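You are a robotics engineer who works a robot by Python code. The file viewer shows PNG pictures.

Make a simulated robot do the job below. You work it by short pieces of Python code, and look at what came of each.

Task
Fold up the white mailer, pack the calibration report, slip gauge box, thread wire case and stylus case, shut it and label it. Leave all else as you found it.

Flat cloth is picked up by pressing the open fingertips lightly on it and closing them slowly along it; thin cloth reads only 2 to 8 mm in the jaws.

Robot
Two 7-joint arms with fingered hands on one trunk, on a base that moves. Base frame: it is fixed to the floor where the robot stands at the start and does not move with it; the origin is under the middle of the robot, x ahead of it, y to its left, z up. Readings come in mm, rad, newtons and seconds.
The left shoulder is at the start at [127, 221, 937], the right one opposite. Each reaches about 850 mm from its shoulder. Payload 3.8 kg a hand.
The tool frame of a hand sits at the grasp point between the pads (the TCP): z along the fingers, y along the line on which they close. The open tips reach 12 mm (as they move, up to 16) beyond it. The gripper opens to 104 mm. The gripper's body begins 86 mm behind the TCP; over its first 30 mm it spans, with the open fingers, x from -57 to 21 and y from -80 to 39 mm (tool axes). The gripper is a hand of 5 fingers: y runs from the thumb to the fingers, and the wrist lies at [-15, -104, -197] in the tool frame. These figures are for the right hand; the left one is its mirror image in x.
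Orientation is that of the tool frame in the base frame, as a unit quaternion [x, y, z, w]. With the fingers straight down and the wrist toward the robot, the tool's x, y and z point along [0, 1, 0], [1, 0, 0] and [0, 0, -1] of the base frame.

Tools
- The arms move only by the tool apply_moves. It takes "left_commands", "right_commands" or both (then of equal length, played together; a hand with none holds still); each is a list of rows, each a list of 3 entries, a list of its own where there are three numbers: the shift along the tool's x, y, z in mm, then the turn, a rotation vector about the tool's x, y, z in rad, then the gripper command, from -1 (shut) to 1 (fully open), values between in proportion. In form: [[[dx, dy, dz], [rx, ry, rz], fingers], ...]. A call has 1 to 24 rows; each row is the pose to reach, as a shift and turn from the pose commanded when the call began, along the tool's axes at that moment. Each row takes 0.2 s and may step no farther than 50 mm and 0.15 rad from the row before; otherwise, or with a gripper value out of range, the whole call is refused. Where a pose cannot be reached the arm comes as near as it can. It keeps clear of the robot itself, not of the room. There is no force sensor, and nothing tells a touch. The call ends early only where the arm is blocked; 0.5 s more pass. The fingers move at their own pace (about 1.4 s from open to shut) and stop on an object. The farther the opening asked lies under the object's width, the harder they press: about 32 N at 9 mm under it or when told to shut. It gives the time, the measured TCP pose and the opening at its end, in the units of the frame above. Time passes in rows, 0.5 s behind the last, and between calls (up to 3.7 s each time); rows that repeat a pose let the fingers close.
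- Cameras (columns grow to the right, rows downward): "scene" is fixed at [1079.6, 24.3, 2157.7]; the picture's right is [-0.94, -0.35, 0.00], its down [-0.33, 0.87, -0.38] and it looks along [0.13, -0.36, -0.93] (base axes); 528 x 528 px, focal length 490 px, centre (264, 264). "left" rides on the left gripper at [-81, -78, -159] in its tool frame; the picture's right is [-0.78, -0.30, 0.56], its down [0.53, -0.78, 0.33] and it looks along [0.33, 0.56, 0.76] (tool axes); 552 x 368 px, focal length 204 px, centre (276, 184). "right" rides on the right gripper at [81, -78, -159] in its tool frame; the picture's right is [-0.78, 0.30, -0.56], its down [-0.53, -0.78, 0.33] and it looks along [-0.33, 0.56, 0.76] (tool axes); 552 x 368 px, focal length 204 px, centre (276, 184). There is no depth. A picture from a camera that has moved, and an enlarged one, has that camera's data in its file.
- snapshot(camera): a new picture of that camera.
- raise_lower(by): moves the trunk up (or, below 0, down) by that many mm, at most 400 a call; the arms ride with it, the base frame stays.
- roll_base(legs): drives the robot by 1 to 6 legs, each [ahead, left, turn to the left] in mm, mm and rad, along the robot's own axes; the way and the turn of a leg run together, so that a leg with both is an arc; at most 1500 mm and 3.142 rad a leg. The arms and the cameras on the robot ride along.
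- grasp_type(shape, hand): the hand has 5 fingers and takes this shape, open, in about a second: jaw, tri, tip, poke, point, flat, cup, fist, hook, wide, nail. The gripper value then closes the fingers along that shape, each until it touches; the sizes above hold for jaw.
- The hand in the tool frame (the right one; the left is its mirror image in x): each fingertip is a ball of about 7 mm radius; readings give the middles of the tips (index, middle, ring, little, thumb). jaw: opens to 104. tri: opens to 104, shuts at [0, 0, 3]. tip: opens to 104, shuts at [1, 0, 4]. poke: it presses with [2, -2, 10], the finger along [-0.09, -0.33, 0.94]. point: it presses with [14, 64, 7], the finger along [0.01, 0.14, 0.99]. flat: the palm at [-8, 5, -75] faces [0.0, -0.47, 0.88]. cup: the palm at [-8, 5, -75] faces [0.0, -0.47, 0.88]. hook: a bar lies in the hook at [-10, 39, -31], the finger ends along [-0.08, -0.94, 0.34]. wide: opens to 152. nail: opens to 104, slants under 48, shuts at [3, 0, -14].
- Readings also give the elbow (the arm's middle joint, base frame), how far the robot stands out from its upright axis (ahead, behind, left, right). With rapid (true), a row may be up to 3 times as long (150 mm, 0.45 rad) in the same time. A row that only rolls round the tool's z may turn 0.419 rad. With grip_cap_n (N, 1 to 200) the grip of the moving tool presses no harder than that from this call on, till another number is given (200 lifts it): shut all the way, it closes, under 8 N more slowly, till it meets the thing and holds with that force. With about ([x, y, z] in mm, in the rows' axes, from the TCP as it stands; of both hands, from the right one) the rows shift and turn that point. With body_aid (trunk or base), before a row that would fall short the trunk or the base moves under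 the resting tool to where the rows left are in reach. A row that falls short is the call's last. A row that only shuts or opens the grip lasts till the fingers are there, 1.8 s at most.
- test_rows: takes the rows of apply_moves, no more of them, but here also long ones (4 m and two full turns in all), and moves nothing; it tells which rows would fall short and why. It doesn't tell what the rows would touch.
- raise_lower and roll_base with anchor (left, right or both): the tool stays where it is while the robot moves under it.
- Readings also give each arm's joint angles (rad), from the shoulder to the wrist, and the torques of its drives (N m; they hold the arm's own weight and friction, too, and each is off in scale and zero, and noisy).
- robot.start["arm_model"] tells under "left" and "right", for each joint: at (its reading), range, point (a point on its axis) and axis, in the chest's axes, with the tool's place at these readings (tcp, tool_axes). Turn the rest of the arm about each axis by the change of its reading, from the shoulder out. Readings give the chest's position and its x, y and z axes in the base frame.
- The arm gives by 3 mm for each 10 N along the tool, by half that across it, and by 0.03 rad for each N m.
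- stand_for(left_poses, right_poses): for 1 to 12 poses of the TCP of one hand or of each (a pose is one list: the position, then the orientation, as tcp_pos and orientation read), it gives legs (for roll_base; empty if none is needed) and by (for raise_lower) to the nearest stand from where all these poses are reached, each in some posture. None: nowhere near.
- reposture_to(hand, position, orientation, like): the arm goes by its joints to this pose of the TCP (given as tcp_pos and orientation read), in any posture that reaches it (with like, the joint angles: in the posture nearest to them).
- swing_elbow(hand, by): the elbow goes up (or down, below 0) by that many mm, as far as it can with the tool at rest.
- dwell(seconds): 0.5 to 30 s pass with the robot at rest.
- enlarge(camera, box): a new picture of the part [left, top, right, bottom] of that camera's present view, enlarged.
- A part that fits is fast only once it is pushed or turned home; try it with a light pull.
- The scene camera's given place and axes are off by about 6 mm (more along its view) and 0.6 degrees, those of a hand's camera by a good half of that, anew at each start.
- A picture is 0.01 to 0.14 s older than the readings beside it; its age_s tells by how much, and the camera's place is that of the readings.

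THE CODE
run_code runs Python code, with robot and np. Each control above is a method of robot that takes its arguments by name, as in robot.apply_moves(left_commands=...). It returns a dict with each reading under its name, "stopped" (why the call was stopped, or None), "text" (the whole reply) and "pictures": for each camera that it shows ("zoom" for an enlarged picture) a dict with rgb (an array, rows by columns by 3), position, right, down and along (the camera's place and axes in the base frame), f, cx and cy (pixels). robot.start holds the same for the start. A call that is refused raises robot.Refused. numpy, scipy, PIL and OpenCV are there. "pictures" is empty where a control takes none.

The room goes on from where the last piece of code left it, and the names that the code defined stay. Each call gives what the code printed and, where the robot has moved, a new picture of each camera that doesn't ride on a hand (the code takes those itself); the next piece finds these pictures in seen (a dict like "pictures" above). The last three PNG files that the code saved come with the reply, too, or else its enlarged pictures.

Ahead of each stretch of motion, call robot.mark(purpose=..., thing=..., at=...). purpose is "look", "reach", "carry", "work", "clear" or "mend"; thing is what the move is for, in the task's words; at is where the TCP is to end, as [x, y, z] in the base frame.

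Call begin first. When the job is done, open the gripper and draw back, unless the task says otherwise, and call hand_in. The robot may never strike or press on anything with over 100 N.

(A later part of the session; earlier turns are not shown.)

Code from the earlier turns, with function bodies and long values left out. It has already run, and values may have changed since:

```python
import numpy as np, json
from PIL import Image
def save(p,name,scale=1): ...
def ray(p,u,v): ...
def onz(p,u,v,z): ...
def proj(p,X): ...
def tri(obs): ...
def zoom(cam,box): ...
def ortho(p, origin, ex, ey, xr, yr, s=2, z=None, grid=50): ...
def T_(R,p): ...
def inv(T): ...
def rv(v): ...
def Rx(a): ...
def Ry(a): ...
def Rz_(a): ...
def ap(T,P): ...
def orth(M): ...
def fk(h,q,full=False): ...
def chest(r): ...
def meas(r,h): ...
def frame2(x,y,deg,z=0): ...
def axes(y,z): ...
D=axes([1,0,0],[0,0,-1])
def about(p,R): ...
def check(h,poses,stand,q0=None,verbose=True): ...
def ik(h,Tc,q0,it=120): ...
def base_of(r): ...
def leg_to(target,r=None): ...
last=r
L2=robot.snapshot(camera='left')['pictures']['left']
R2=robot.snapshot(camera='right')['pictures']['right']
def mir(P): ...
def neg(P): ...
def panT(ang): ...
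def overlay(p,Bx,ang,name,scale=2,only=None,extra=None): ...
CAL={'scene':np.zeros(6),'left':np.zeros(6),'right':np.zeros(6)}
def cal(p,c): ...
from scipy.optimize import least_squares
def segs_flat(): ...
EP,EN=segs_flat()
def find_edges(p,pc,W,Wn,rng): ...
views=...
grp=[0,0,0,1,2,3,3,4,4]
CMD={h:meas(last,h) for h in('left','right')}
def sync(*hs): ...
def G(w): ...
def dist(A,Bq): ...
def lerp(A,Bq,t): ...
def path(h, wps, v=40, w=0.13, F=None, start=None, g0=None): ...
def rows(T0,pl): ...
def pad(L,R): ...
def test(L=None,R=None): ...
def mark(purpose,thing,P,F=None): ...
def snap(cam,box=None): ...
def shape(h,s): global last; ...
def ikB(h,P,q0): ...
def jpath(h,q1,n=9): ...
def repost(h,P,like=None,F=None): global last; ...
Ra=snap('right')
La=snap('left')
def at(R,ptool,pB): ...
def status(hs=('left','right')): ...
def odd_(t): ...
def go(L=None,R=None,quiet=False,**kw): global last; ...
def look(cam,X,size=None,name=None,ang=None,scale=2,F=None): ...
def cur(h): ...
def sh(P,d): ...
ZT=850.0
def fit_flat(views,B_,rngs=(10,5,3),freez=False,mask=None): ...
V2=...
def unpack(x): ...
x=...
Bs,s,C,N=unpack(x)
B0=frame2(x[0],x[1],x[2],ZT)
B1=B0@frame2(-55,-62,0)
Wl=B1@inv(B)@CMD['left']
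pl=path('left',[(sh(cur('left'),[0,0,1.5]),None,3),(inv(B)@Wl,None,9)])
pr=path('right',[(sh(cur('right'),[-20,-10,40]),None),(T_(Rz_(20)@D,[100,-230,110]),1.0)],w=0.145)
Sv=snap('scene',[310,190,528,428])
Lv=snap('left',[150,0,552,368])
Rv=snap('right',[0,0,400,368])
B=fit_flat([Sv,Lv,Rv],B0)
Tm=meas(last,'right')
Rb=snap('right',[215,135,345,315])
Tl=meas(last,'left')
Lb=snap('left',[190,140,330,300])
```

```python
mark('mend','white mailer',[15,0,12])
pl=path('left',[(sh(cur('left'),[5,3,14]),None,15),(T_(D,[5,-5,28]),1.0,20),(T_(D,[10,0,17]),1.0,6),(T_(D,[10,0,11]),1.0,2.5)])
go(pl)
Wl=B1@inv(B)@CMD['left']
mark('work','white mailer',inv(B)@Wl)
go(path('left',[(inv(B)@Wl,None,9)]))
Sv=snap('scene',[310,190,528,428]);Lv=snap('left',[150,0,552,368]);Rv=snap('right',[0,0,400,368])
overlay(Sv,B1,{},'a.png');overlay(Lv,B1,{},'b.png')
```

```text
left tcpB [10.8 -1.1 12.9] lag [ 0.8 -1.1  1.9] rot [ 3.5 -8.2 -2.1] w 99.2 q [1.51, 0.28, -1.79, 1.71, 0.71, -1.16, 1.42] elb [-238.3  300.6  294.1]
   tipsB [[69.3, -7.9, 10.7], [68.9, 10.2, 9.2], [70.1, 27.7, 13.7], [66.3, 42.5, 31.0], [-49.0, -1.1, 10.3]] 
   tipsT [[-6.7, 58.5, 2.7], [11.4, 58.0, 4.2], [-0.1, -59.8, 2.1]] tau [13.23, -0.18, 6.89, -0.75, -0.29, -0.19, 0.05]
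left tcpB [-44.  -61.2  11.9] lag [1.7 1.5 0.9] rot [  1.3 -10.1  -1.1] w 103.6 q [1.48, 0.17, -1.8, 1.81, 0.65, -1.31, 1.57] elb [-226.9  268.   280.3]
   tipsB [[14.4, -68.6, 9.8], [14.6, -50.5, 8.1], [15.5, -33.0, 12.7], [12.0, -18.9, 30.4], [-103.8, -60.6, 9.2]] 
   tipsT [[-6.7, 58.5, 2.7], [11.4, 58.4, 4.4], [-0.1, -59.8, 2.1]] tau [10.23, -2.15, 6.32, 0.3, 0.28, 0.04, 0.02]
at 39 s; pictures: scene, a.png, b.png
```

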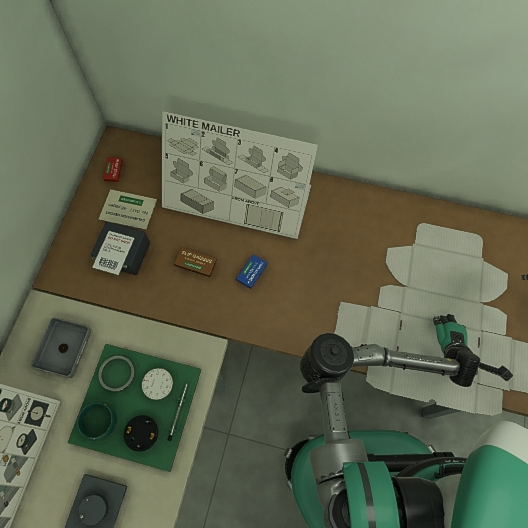

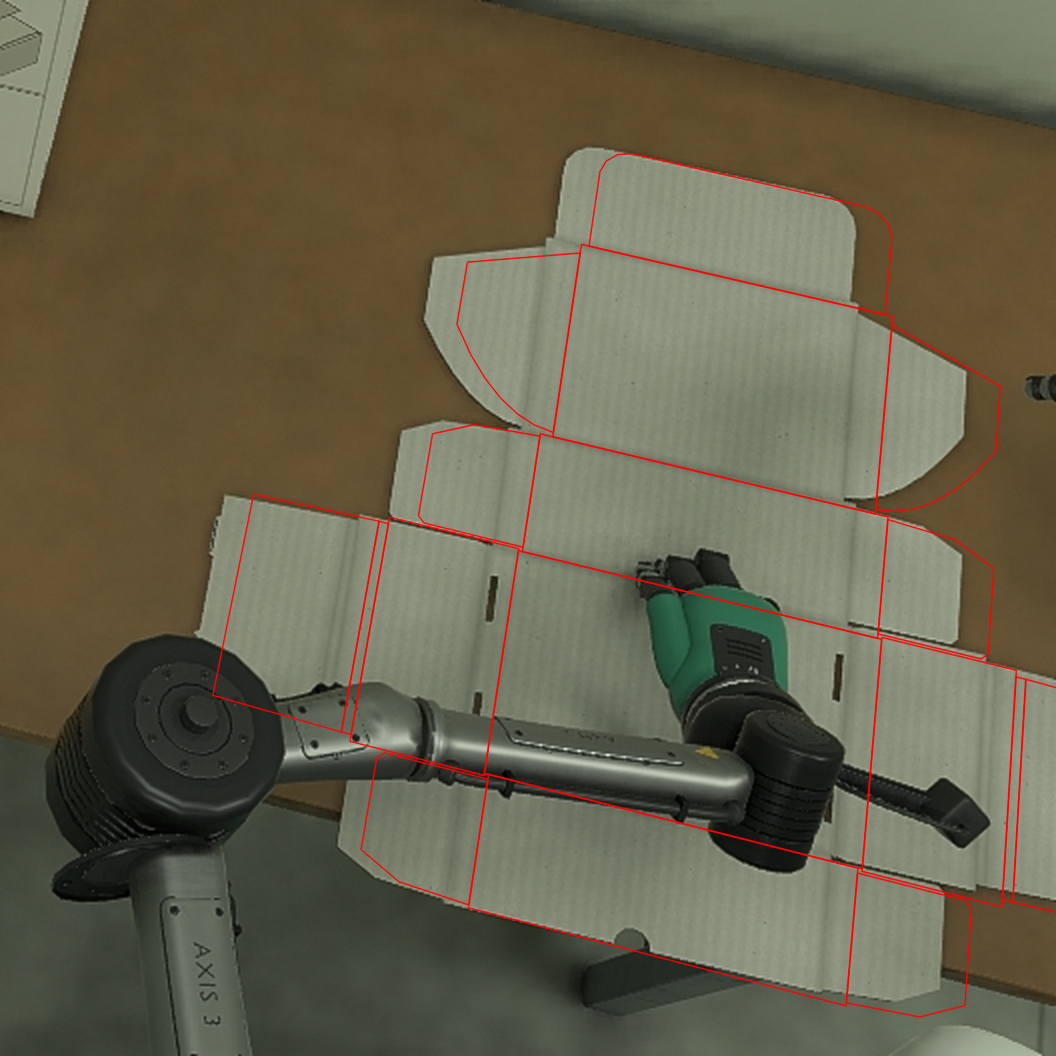

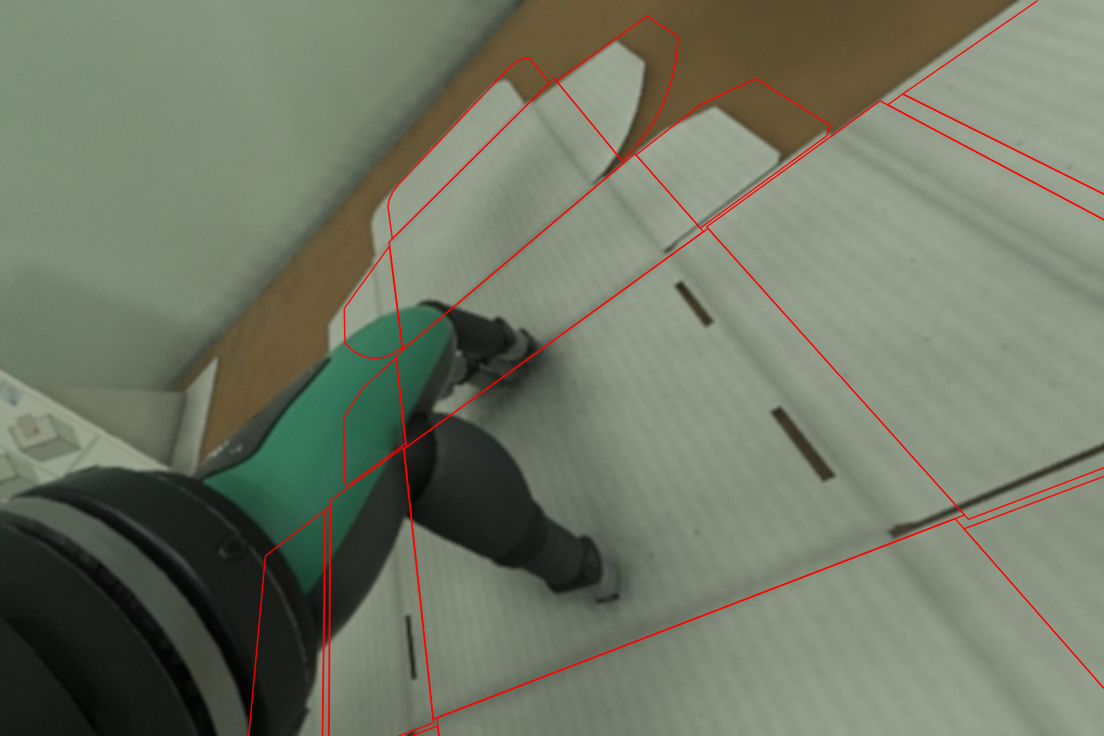

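```python
B=fit_flat([Sv,Lv,Rv],B1@frame2(0,20,0));print(inv(B0)@B)
go(path('left',[(sh(cur('left'),[0,-26,0]),None,6)]))
Sv=snap('scene',[310,190,528,428]);Lv=snap('left',[150,0,552,368]);Rv=snap('right',[0,0,400,368])
B=fit_flat([Sv,Lv,Rv],B@frame2(0,-18,0),rngs=(14,6,3));print(inv(B0)@B)
overlay(Sv,B,{},'a.png');overlay(Rv,B,{},'b.png')
```

```text
fit [132, 29, 58] [729.59, -417.33, -82.47, 0.0] rms 0.52
[[  1.   -0.    0.  -53.9]
 [  0.    1.    0.  -44.5]
 [  0.    0.    1.    0. ]
 [  0.    0.    0.    1. ]]
left tcpB [  7.3 -42.8  13. ] lag [-1.2  0.8  2. ] rot [  1.2 -10.1   0.9] w 96.6 q [1.48, 0.08, -1.8, 1.75, 0.67, -1.33, 1.59] elb [-163.3  287.2  281.4]
   tipsB [[65.7, -50.6, 10.9], [65.1, -32.8, 9.5], [67.1, -15.1, 13.8], [63.7, -0.9, 31.5], [-51.2, -41.1, 11.7]] 
   tipsT [[-6.7, 58.5, 2.7], [11.1, 57.5, 4.1], [0.6, -58.6, 0.7]] tau [10.35, -2.81, 7.01, -0.23, 0.02, 0.3, -0.08]
fit [125, 28, 32] [710.29, -417.61, -82.56, -0.0] rms 0.43
[[  1.   -0.    0.  -55.8]
 [  0.    1.    0.  -63.8]
 [  0.    0.    1.    0. ]
 [  0.    0.    0.    1. ]]
at 45 s; pictures: scene, a.png, b.png
```

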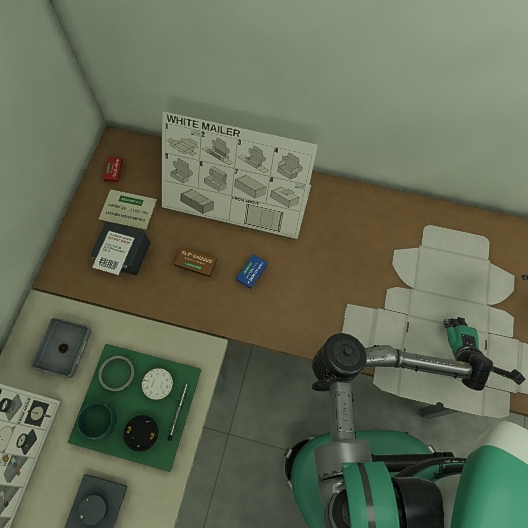

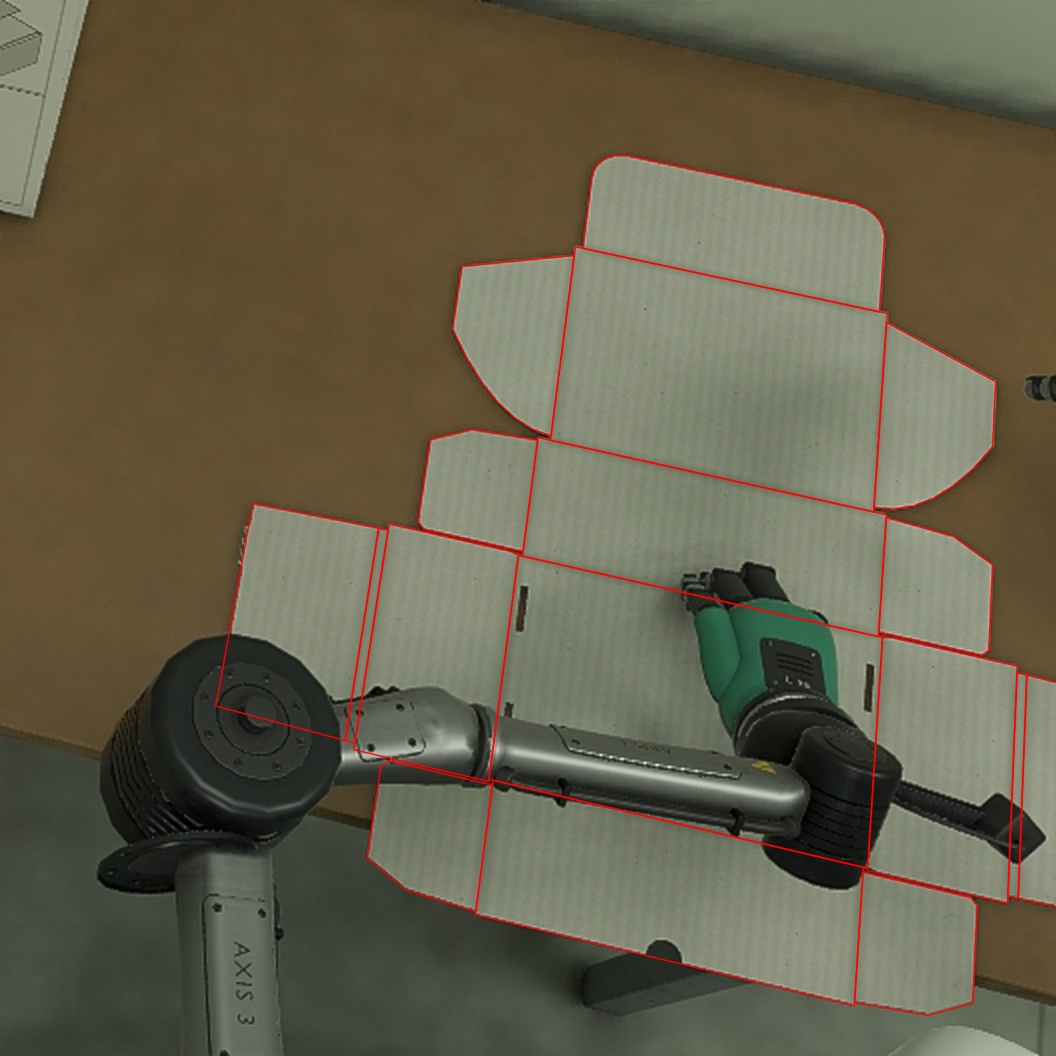

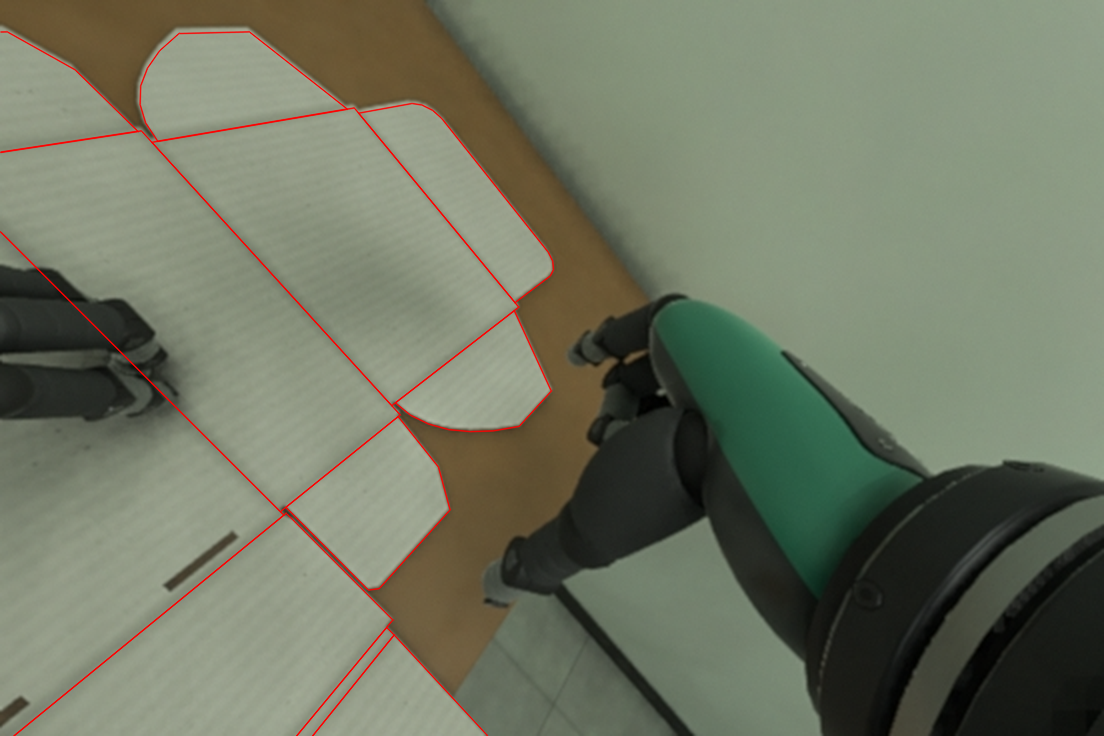

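```python
mark('reach','white mailer',[-175,55,60])
go(path('left',[(sh(cur('left'),[0,0,15]),None,15),(T_(Rz_(14)@Ry(-25)@D,[-60,110,80]),G(60))]),quiet=True)
def roll(target=None,legs=None,**kw):
    global last
    b0=base_of(last)
    last=robot.roll_base(legs=legs or [leg_to(target)],**kw);print(last['stopped'],odd_(last['text']),last['robot x, y, heading'],last['stands out'],last['trunk travel left (down, up)'])
    sync();bb=inv(B)@base_of(last);print('base in B',bb[:2,3],np.degrees(np.arctan2(bb[1,0],bb[0,0])))
roll(B@frame2(-548,0,0,-ZT))
shape('right','jaw');status()
```

```text
None [] [636.8, 124.0, -1.433] [576.0, 376.0, 382.0, 571.0] [-269.0, 187.0]
base in B [-546.6   -2.7] 0.45123880079765183
right jaw 98.7 [[5.6, 58.1, 2.5], [-11.7, 54.3, 4.4], [-27.7, 54.0, 1.5], [-42.7, 46.7, -14.0], [0.4, -59.5, 1.7]]
left tcpB [-179.4    0.6   81.1] lag [-0.7  1.4 -0.4] rot [0. 0. 0.] w 58.8 q [1.57, 0.4, -1.99, 2.38, 0.21, -1.84, 2.02] elb [-236.3  309.3  304.6]
   tipsB [[-143.7, -5.6, 93.4], [-145.2, 11.0, 92.9], [-144.1, 27.1, 96.1], [-148.0, 43.1, 109.9], [-212.6, 0.9, 61.7]] 
   tipsT [[-5.8, 37.6, 4.1], [10.8, 35.9, 3.7], [0.0, -38.2, 3.5]] tau [11.03, -0.2, 6.56, 0.25, -0.8, -0.71, 0.01]
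right tcpB [ -38.3 -322.5  110.8] lag [-1.5 -0.9  0.7] rot [0. 0. 0.] w 98.7 q [1.35, 1.39, -1.33, 1.98, 1.13, -0.97, 0.61] elb [-431.1 -503.8  325.3]
   tipsB [[19.0, -311.6, 108.3], [16.8, -329.2, 106.4], [18.0, -345.1, 109.3], [12.1, -360.7, 124.8], [-97.6, -327.6, 109.1]] 
   tipsT [[5.6, 58.1, 2.5], [-11.7, 54.3, 4.4], [0.4, -59.5, 1.7]] tau [9.13, 2.55, 9.15, 0.7, -0.42, 0.73, 0.02]
at 51 s; pictures: scene
```

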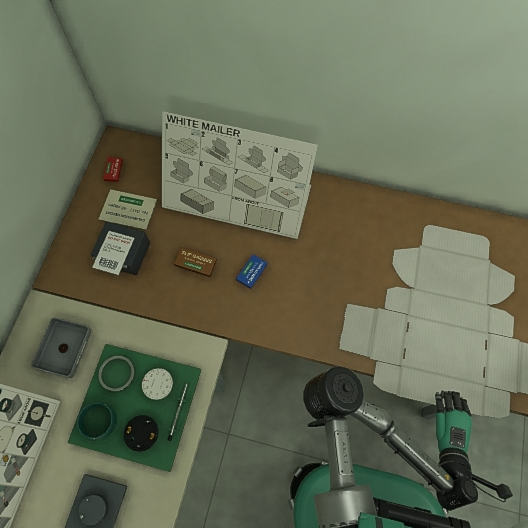

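```python
TT=np.array([0,-38.2,3.5])
def front_pose(th,r=63,d=11,Y=65,yaw=-20,phi=None):
    if phi is None: phi=np.interp(th,[0,45,90,130],[48,28,0,-18])
    c,s=np.cos(np.radians(th)),np.sin(np.radians(th))
    p=[-72-r*c-d*s,Y,1.5+r*s-d*c]
    return at(Ry(-phi)@Rz_(yaw)@D,TT,p)
Ph=T_(Rz_(90)@D,[30,-62,12])
pr=path('right',[(sh(Ph,[0,-30,50]),G(64)),(sh(Ph,[0,0,12]),None,20),(sh(Ph,[0,0,3]),None,6),(Ph,None,2.5)])
for yaw in(0,-20,-35):
    pl=path('left',[(sh(front_pose(0,d=24,yaw=yaw),[-35,0,25]),None),(sh(front_pose(0,d=24,yaw=yaw),[-25,0,0]),None,20),(front_pose(0,d=24,yaw=yaw),None,10)]+[(front_pose(a,yaw=yaw),None,15) for a in(0,20,40,60,80,100,120)])
    test(pl,pr)
    q=np.array(last['left_joint angles'])
    for P in(sh(front_pose(0,d=24,yaw=yaw),[-35,0,25]),front_pose(0,d=24,yaw=yaw),front_pose(45,yaw=yaw),front_pose(120,yaw=yaw)):
        q,e=ikB('left',P,q);print('  ',q.round(2).tolist(),round(e,3),'wrist',ap(P,[15,-104,-197]))
```

```text
17 rows: every row is in reach
left fingertips at the last pose, as now bent (base frame): [[772.0, -432.0, 893.0], [789.0, -429.0, 893.0], [805.0, -430.0, 896.0], [822.0, -433.0, 909.0], [769.0, -359.0, 911.0]]
right fingertips at the last pose, as now bent (base frame): [[709.0, -441.0, 860.0], [707.0, -458.0, 858.0], [709.0, -475.0, 861.0], [704.0, -491.0, 876.0], [593.0, -462.0, 861.0]]
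   [-0.12, 0.53, -0.86, 2.22, -1.24, -0.99, 1.39] 0.0 wrist [-363.    80.    87.8]
   [-0.06, 0.48, -0.82, 2.08, -1.22, -0.92, 1.44] 0.0 wrist [-328.    80.    62.8]
   [0.11, 0.35, -0.68, 2.26, -0.5, -1.21, 0.8] 0.0 wrist [-276.6   80.   184.4]
   [1.24, 0.51, -1.24, 1.6, 0.86, -1.47, 1.0] 0.0 wrist [-67.2  80.  271.9]
18 rows: every row is in reach
left fingertips at the last pose, as now bent (base frame): [[747.0, -429.0, 894.0], [763.0, -432.0, 893.0], [779.0, -438.0, 894.0], [794.0, -446.0, 906.0], [769.0, -359.0, 911.0]]
right fingertips at the last pose, as now bent (base frame): [[709.0, -441.0, 860.0], [707.0, -458.0, 858.0], [709.0, -475.0, 861.0], [704.0, -491.0, 876.0], [593.0, -462.0, 861.0]]
   [-0.1, 0.62, -0.84, 2.26, -1.09, -0.8, 1.09] 0.0 wrist [-356.9  101.6   94.5]
   [-0.06, 0.54, -0.78, 2.12, -1.08, -0.7, 1.11] 0.0 wrist [-321.9  101.6   69.5]
   [0.23, 0.53, -0.73, 2.28, -0.22, -1.11, 0.59] 0.0 wrist [-268.5  101.6  188.7]
   [1.16, 0.53, -1.13, 1.59, 0.97, -1.34, 0.61] 0.0 wrist [-58.4 101.6 269.8]
20 rows: every row is in reach
left fingertips at the last pose, as now bent (base frame): [[729.0, -421.0, 897.0], [744.0, -428.0, 895.0], [757.0, -438.0, 895.0], [771.0, -450.0, 906.0], [769.0, -359.0, 911.0]]
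right fingertips at the last pose, as now bent (base frame): [[709.0, -441.0, 860.0], [707.0, -458.0, 858.0], [709.0, -475.0, 861.0], [704.0, -491.0, 876.0], [593.0, -462.0, 861.0]]
   [-0.08, 0.67, -0.81, 2.29, -0.89, -0.68, 0.77] 0.0 wrist [-349.3  115.   103. ]
   [-0.09, 0.54, -0.7, 2.14, -0.84, -0.53, 0.69] 0.0 wrist [-314.3  115.    78. ]
   [0.36, 0.66, -0.81, 2.28, 0.0, -1.02, 0.43] 0.0 wrist [-258.4  115.   194. ]
   [1.13, 0.52, -1.08, 1.55, 1.11, -1.28, 0.3] 0.0 wrist [-47.3 115.  267.1]
at 51 s; pictures: scene
```

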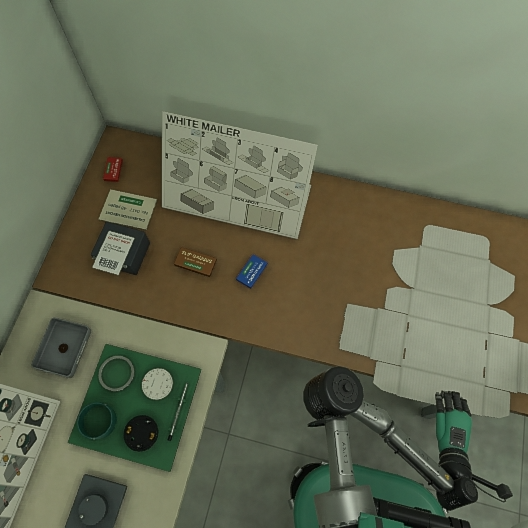

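```python
def fp(th,**k): return front_pose(th,yaw=0,**k)
pl=path('left',[(sh(fp(0,d=24),[-38,0,28]),None),(sh(fp(0,d=24),[-27,0,0]),None,20),(fp(0,d=24),None,10)])
pr=path('right',[(sh(Ph,[0,-30,50]),G(64)),(sh(Ph,[0,0,12]),None,20),(sh(Ph,[0,0,3]),None,6),(Ph,None,2.5)])
mark('reach','white mailer',fp(0,d=24))
go(pl,pr)
mark('work','white mailer',fp(45))
go(path('left',[(fp(0,d=18),None,10)]+[(fp(a,d=dd),None,12) for a,dd in((15,15),(30,13),(45,12))]))
Sv=snap('scene',[330,210,528,428]);Lv=snap('left');Rv=snap('right')
overlay(Sv,B,{'front':45},'a.png');overlay(Lv,B,{'front':45},'b.png');overlay(Rv,B,{'front':45},'c.png')
```

```text
left tcpB [-114.2   66.3    7.5] lag [-2.1  1.3 -0.7] rot [ 0.4 -2.6  1.8] w 58.8 q [1.26, 0.58, -2.17, 2.08, -0.6, -1.74, 2.06] elb [-285.8  361.2  226.1]
   tipsB [[-86.0, 60.5, 32.8], [-87.5, 77.1, 31.8], [-87.9, 93.2, 35.1], [-97.1, 109.1, 46.3], [-137.1, 66.2, -23.3]] 
   tipsT [[-5.8, 37.6, 4.1], [10.8, 35.9, 3.7], [0.0, -38.2, 3.5]] tau [9.79, 0.15, 5.7, 1.57, -0.9, -0.77, 0.03]
right tcpB [ 28.6 -60.4  15.2] lag [-1.4  1.6  3.2] rot [ 1.  -7.1  1.7] w 64.6 q [1.3, 0.43, -1.31, 1.0, 1.82, -1.17, -1.17] elb [-246.1 -318.3  251.1]
   tipsB [[23.4, -22.0, 11.3], [39.4, -21.9, 10.6], [55.4, -19.8, 14.9], [69.5, -18.6, 27.4], [28.4, -100.8, 12.1]] 
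   tipsT [[5.2, 38.4, 3.9], [-10.8, 38.5, 4.7], [0.3, -40.4, 3.1]] tau [13.15, 0.01, 5.62, 1.44, 0.19, 0.32, -0.06]
left tcpB [-96.1  68.1  58. ] lag [-3.1  3.1 -0.6] rot [ 2.9 -1.5 -1.3] w 63.8 q [1.38, 0.75, -1.87, 2.27, -0.06, -1.51, 1.79] elb [-294.3  398.7  267.1]
   tipsB [[-61.0, 62.3, 72.1], [-62.7, 78.9, 71.7], [-61.9, 94.9, 75.0], [-66.7, 110.8, 88.7], [-131.1, 70.0, 36.5]] 
   tipsT [[-5.8, 37.6, 4.1], [10.8, 35.9, 3.7], [1.8, -41.0, 2.5]] tau [13.56, -0.23, 9.22, 0.25, -1.67, -0.4, 0.09]
at 56 s; pictures: scene, a.png, b.png, c.png
```

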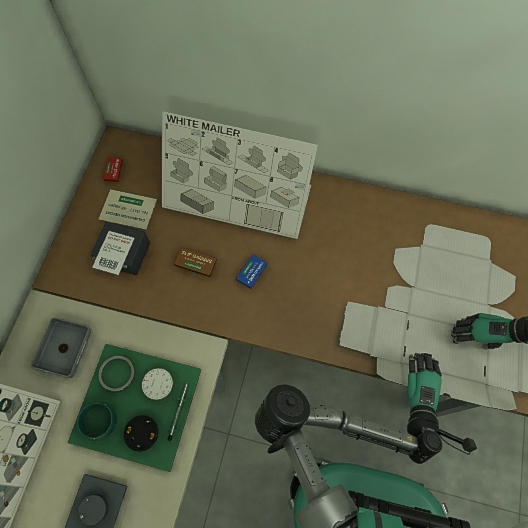

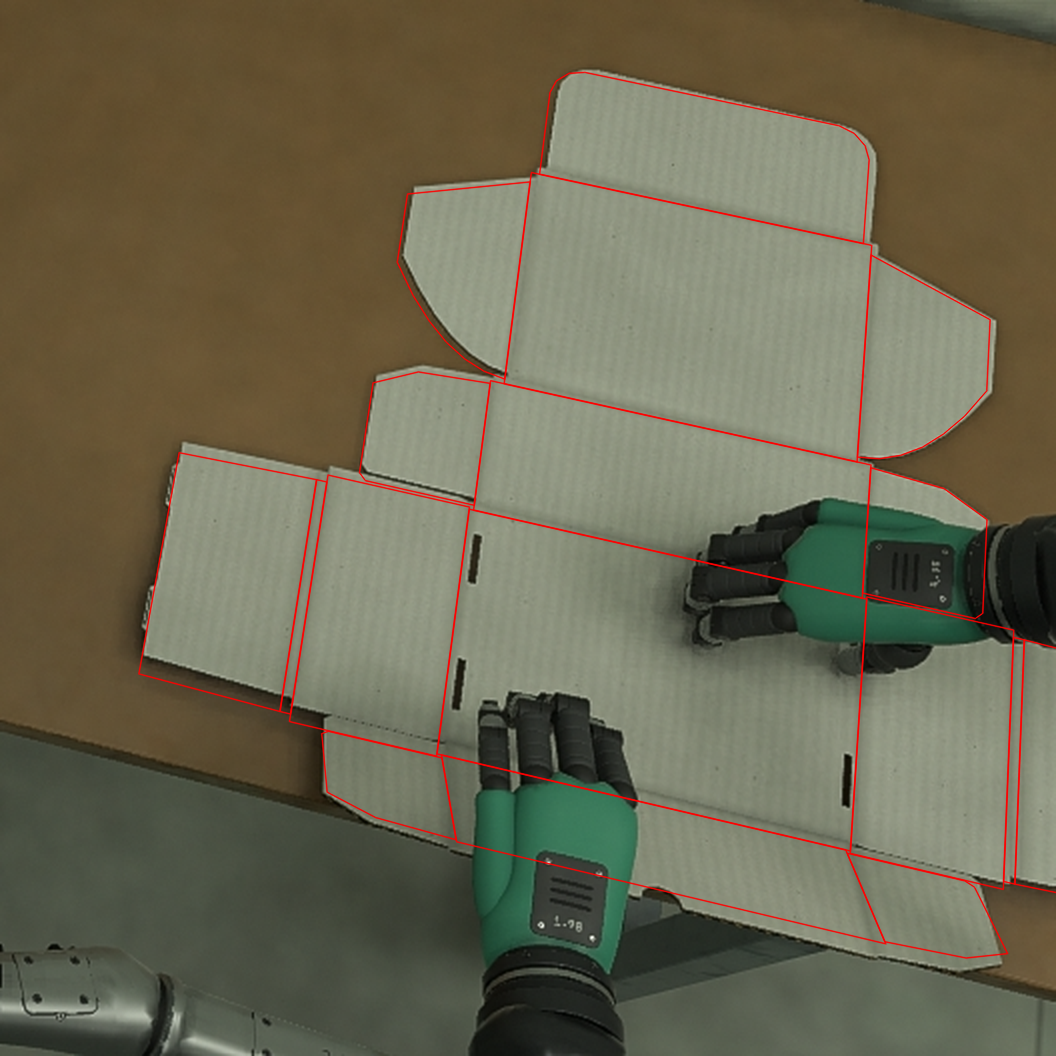

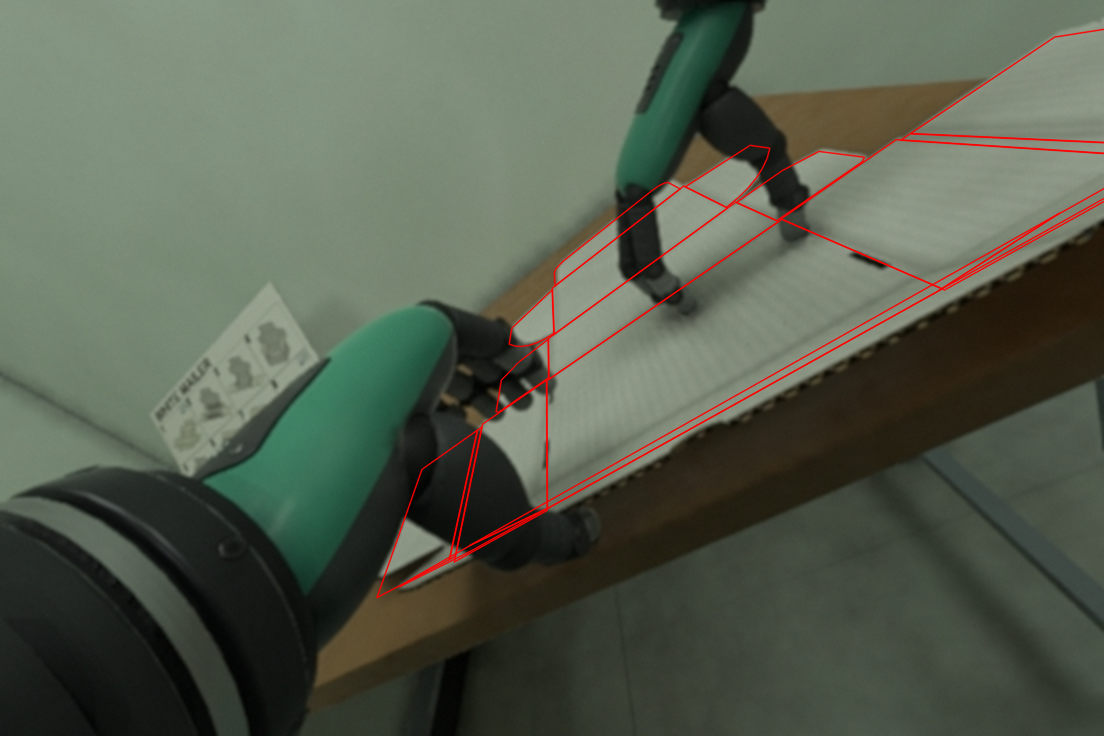

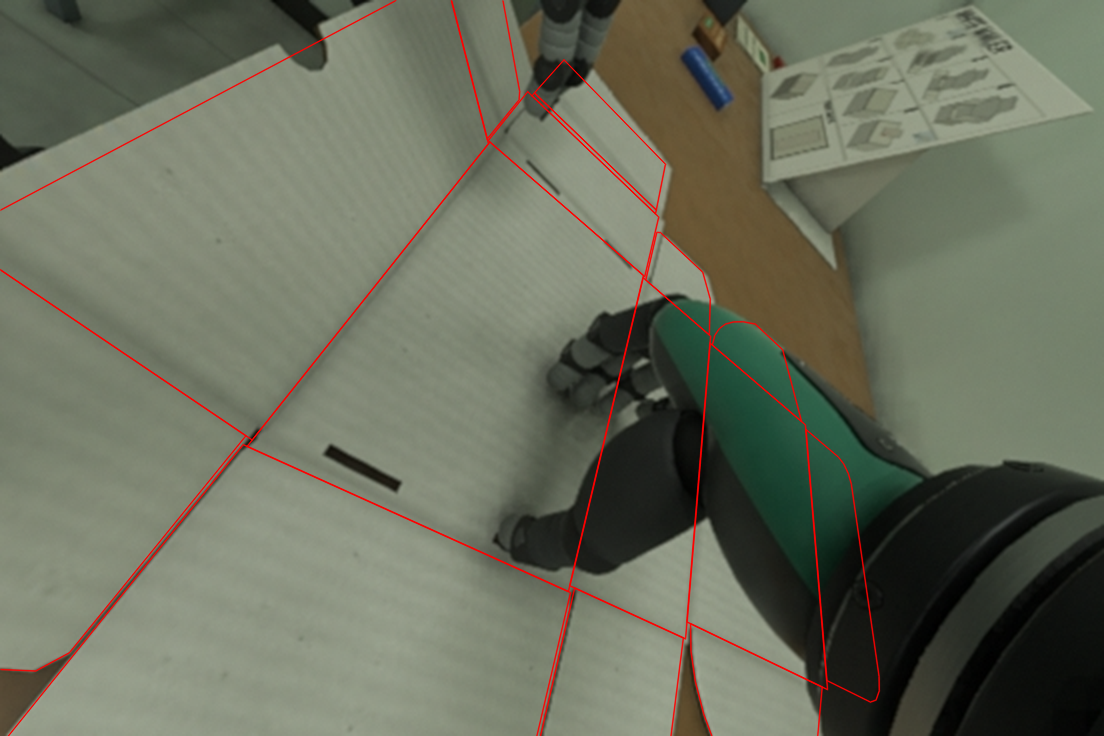

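```python
status()
a=look('scene',[-40,170,0],100,'a.png',{'front':45});b=look('left',[-120,65,45],140,'b.png');c=look('right',[-50,150,20],140,'c.png',{'front':45})
```

```text
left tcpB [-96.1  68.1  58. ] lag [-3.1  3.1 -0.6] rot [ 2.9 -1.5 -1.3] w 63.8 q [1.38, 0.75, -1.87, 2.27, -0.06, -1.51, 1.79] elb [-294.3  398.7  267.1]
   tipsB [[-61.0, 62.3, 72.1], [-62.7, 78.9, 71.7], [-61.9, 94.9, 75.0], [-66.7, 110.8, 88.7], [-131.1, 70.0, 36.5]] 
   tipsT [[-5.8, 37.6, 4.1], [10.8, 35.9, 3.7], [1.8, -41.0, 2.5]] tau [13.56, -0.23, 9.22, 0.25, -1.67, -0.4, 0.09]
right tcpB [ 29.3 -61.   18.5] lag [-0.7  1.   6.5] rot [18.1 -5.4 -3.9] w 64.6 q [1.3, 0.43, -1.3, 1.0, 1.83, -1.17, -1.17] elb [-248.7 -316.6  251.8]
   tipsB [[25.0, -22.0, 16.0], [40.0, -22.5, 15.7], [56.4, -20.5, 18.9], [70.5, -19.7, 31.4], [28.9, -101.3, 14.7]] 
   tipsT [[4.5, 38.9, 3.2], [-10.5, 38.5, 3.6], [0.3, -40.4, 3.1]] tau [10.01, -0.02, 2.4, 1.89, -0.36, -0.49, -0.07]
at 56 s; pictures: a.png, b.png, c.png
```

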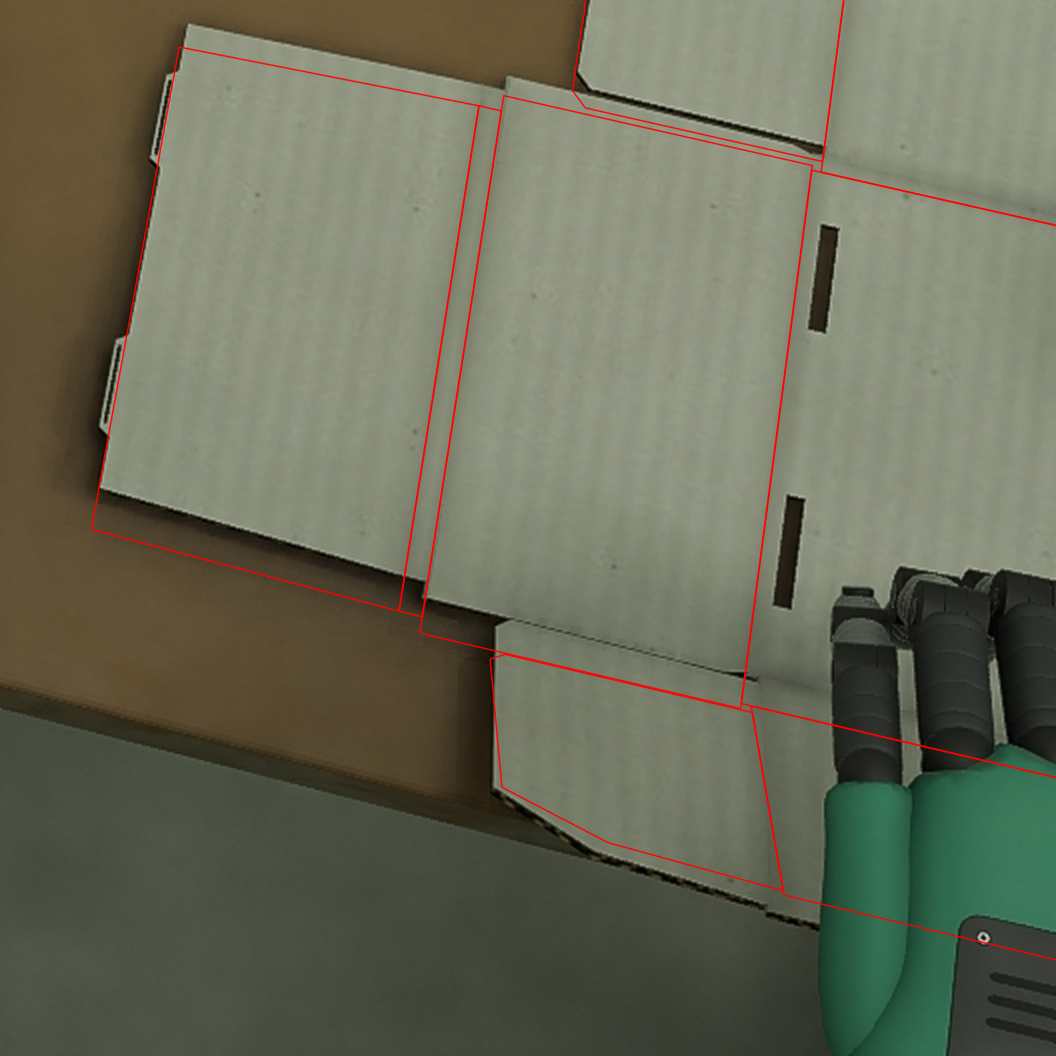

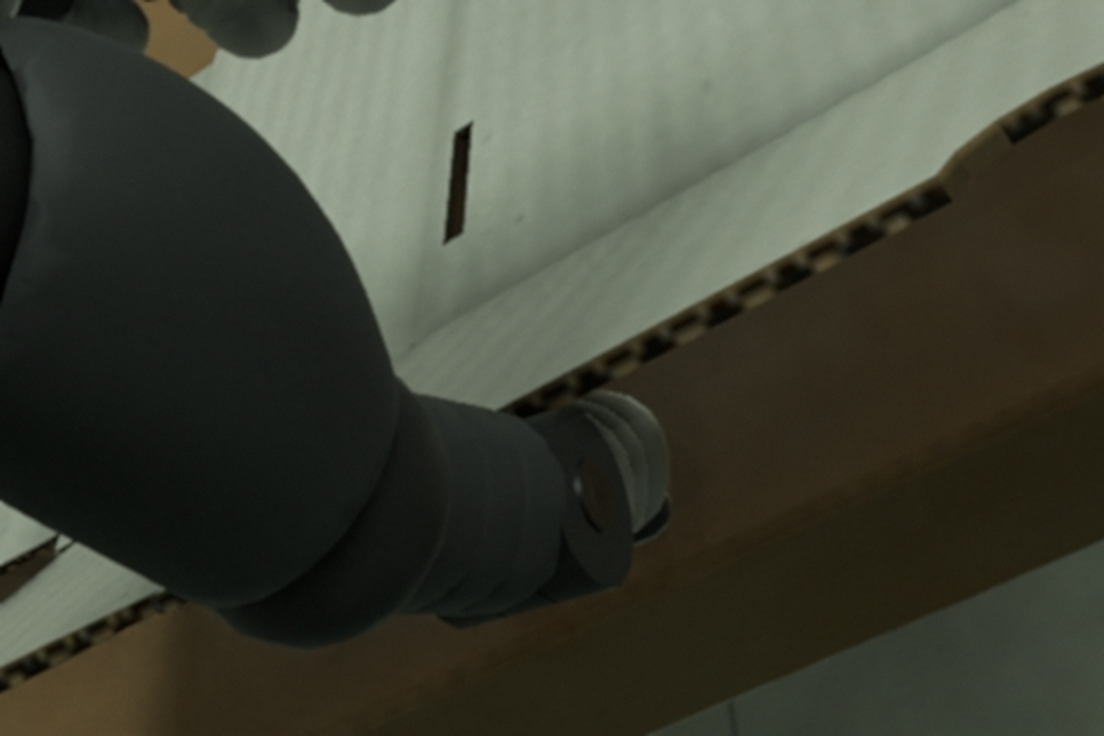

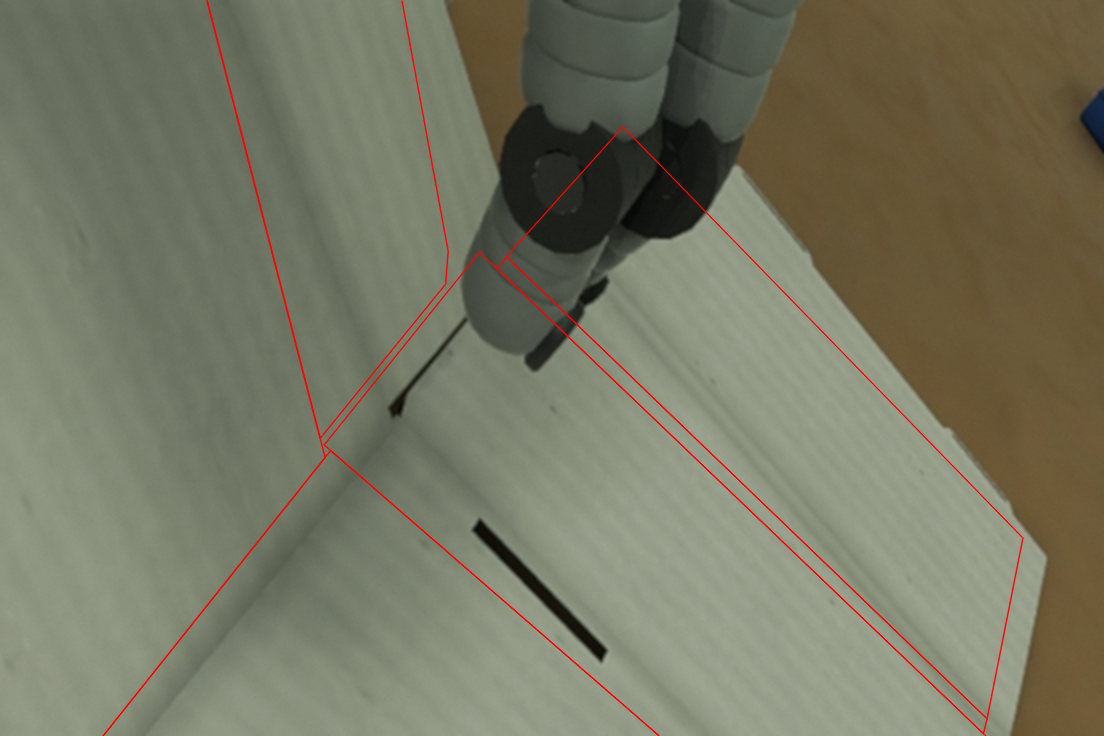

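```python
pl=path('left',[(fp(a,d=10,r=65),None,10) for a in(60,75,90,105,118)])
pr=path('right',[(sh(cur('right'),[0,0,-1.5]),None,1)])
mark('work','white mailer',fp(118))
go(pl,pr)
Sv=snap('scene',[330,210,528,428]);Lv=snap('left');Rv=snap('right')
overlay(Sv,B,{'front':115},'a.png');overlay(Lv,B,{'front':115},'b.png');overlay(Rv,B,{'front':115},'c.png')
```

```text
left tcpB [-13.4  64.8  60. ] lag [-1.2 -0.2  1.3] rot [-5.6  3.3 -0.4] w 59.8 q [1.53, 0.56, -1.6, 1.63, 1.07, -1.28, 1.14] elb [-254.2  354.   307.5]
   tipsB [[22.3, 58.9, 47.7], [20.8, 75.5, 48.4], [23.5, 91.6, 50.2], [28.8, 107.6, 63.6], [-50.3, 66.3, 66.0]] 
   tipsT [[-5.8, 37.6, 4.1], [10.8, 35.9, 3.7], [1.5, -37.3, 2.3]] tau [15.7, -0.23, 8.84, -1.05, -0.79, 0.37, 0.18]
right tcpB [ 30.  -62.9  14.5] lag [-0.  -0.9  4. ] rot [ 1.1 -4.3  0.2] w 56.2 q [1.3, 0.42, -1.31, 1.0, 1.82, -1.17, -1.17] elb [-247.9 -315.   251.5]
   tipsB [[24.4, -26.2, 10.9], [41.5, -27.0, 10.9], [56.9, -22.3, 14.2], [71.0, -21.2, 26.6], [30.7, -94.8, 11.3]] 
   tipsT [[5.6, 36.7, 3.6], [-11.5, 35.9, 3.7], [-0.7, -31.9, 3.2]] tau [12.22, -0.66, 4.21, 1.52, 0.2, -0.03, 0.01]
at 59 s; pictures: scene, a.png, b.png, c.png
```

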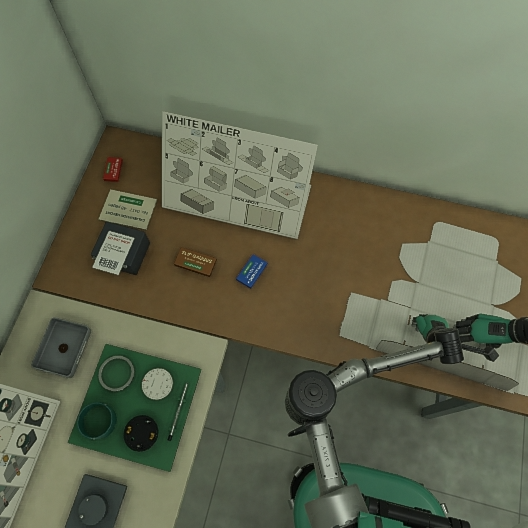

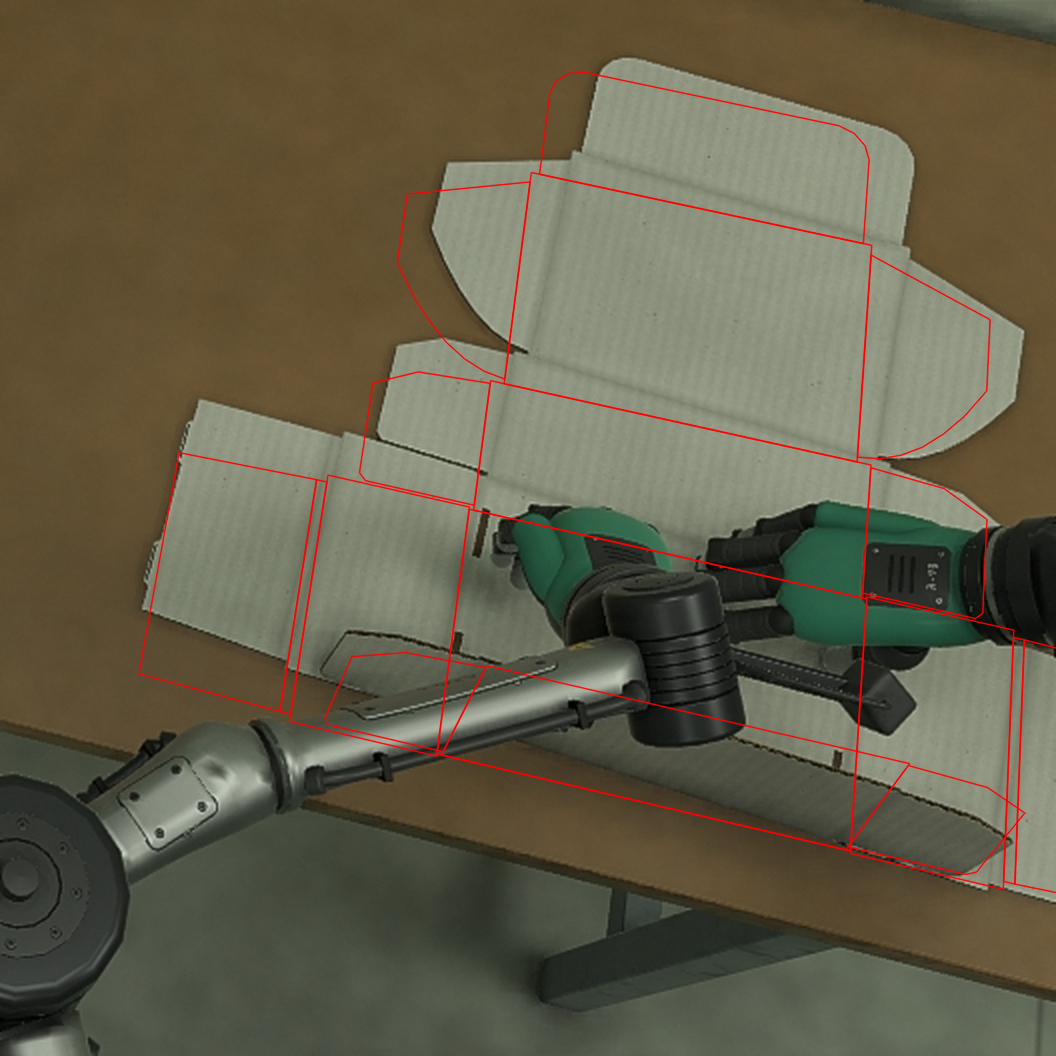

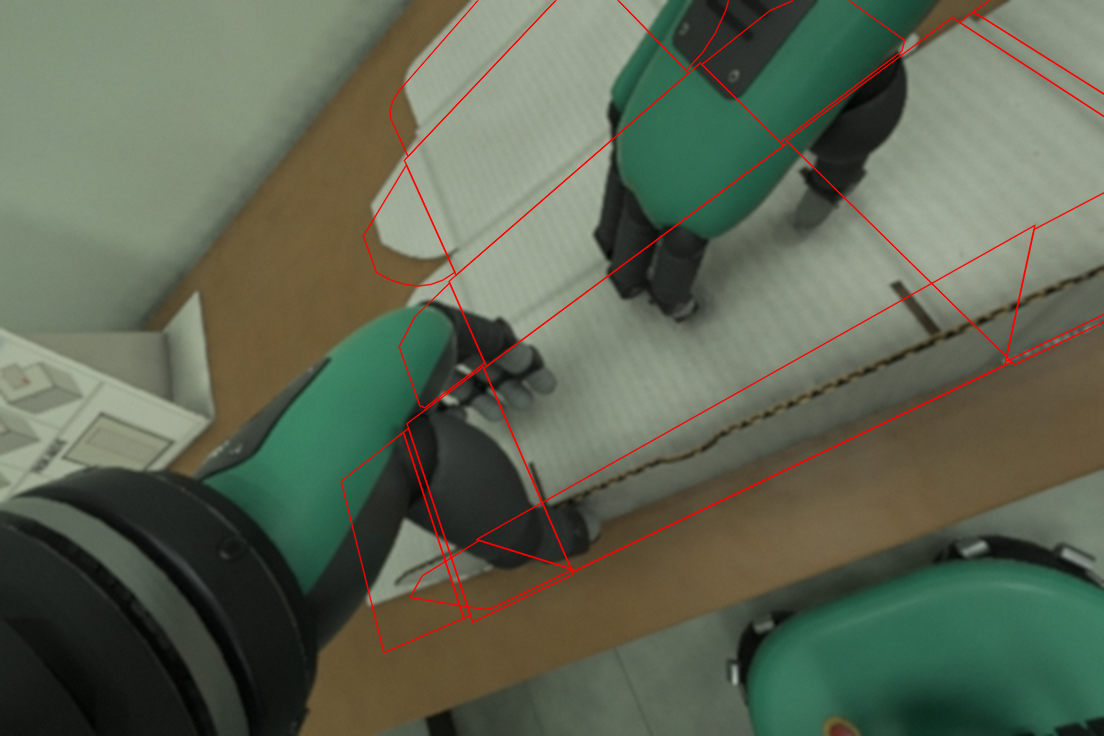

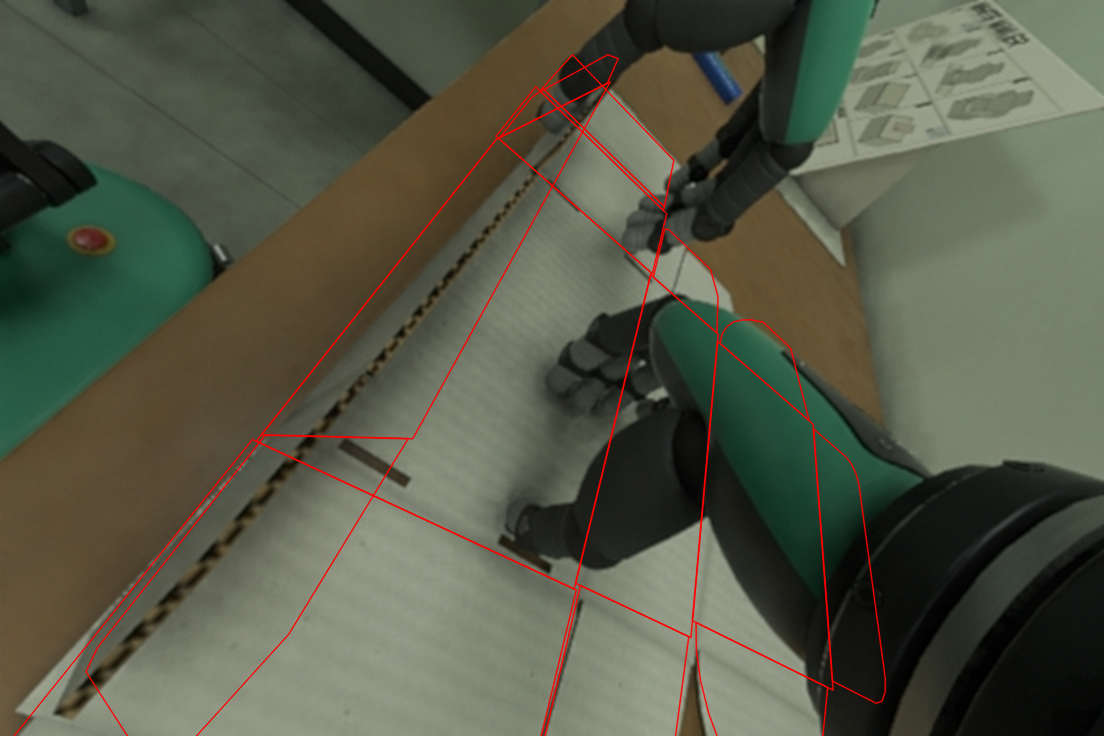

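```python
mflat=EP[:,0]>-70
B=fit_flat([Sv],B@about([0,-110,0],Rz_(-5)),rngs=(14,8,4),mask=mflat);print(inv(B0)@B)
def fit_angles(obs,ang,keys,Bx=None,freeB=False):
    # obs: (picture,panel,(x,y) flat,u,v) with u,v in the 2x picture
    Bx=B if Bx is None else Bx
    def mk(x):
        a=dict(ang);a.update(dict(zip(keys,x)));return a,(Bx@frame2(*x[len(keys):]) if freeB else Bx)
    def res(x):
        a,Bb=mk(x);Ts=panT(a);R=[]
        for p,k,xy,u,v in obs:
            X=ap(Bb@Ts[k],[*xy,0] if len(xy)==2 else xy);o,d=ray(p,u/2,v/2);R.append(np.cross(X-o,d))
        return np.concatenate(R)
    s=least_squares(res,[ang.get(k,0) for k in keys]+([0,0,0] if freeB else[]));a,Bb=mk(s.x)
    print({k:round(a[k],1) for k in keys},s.x[len(keys):],'res',np.linalg.norm(s.fun.reshape(-1,3),axis=1));return a,Bb
fit_angles([(Sv,'earFL',(-135.5,177.5),346,632),(Sv,'earFR',(-135.5,-177.5),1011,842),(Rv,'earFR',(-135.5,-177.5),72,715)],{'front':100},['front'])
go(path('left',[(sh(cur('left'),[-32,0,-3]),None,8)]))
Sv=snap('scene',[330,210,528,428]);Lv=snap('left');Rv=snap('right')
B=fit_flat([Sv],B,rngs=(8,4),mask=mflat)
overlay(Sv,B,{'front':80},'a.png');overlay(Lv,B,{'front':80},'b.png');overlay(Rv,B,{'front':80},'c.png')
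```

```text
fit [99] [712.83, -430.14, -87.29, -0.0] rms 0.38
[[  1.    0.1   0.  -43.1]
 [ -0.1   1.    0.  -62.6]
 [  0.    0.    1.    0. ]
 [  0.    0.    0.    1. ]]
{'front': np.float64(100.0)} [] res [0.9 2.1 1.1]
left tcpB [-61.8  62.7  54.9] lag [ 0.4  0.8 -0.8] rot [-1.4  0.9  3.1] w 59.9 q [1.52, 0.62, -1.61, 1.77, 1.03, -1.31, 1.22] elb [-307.3  343.5  305.4]
   tipsB [[-25.7, 59.9, 42.7], [-28.7, 76.3, 43.4], [-27.4, 92.6, 45.3], [-23.5, 108.9, 58.8], [-98.5, 58.3, 60.5]] 
   tipsT [[-5.8, 37.6, 4.1], [10.8, 35.9, 3.7], [-1.2, -37.2, 2.6]] tau [14.75, 0.1, 8.46, -1.64, -0.58, -0.23, -0.04]
fit [100] [712.77, -430.89, -87.54, -0.0] rms 0.40
at 60 s; pictures: scene, a.png, b.png, c.png
```

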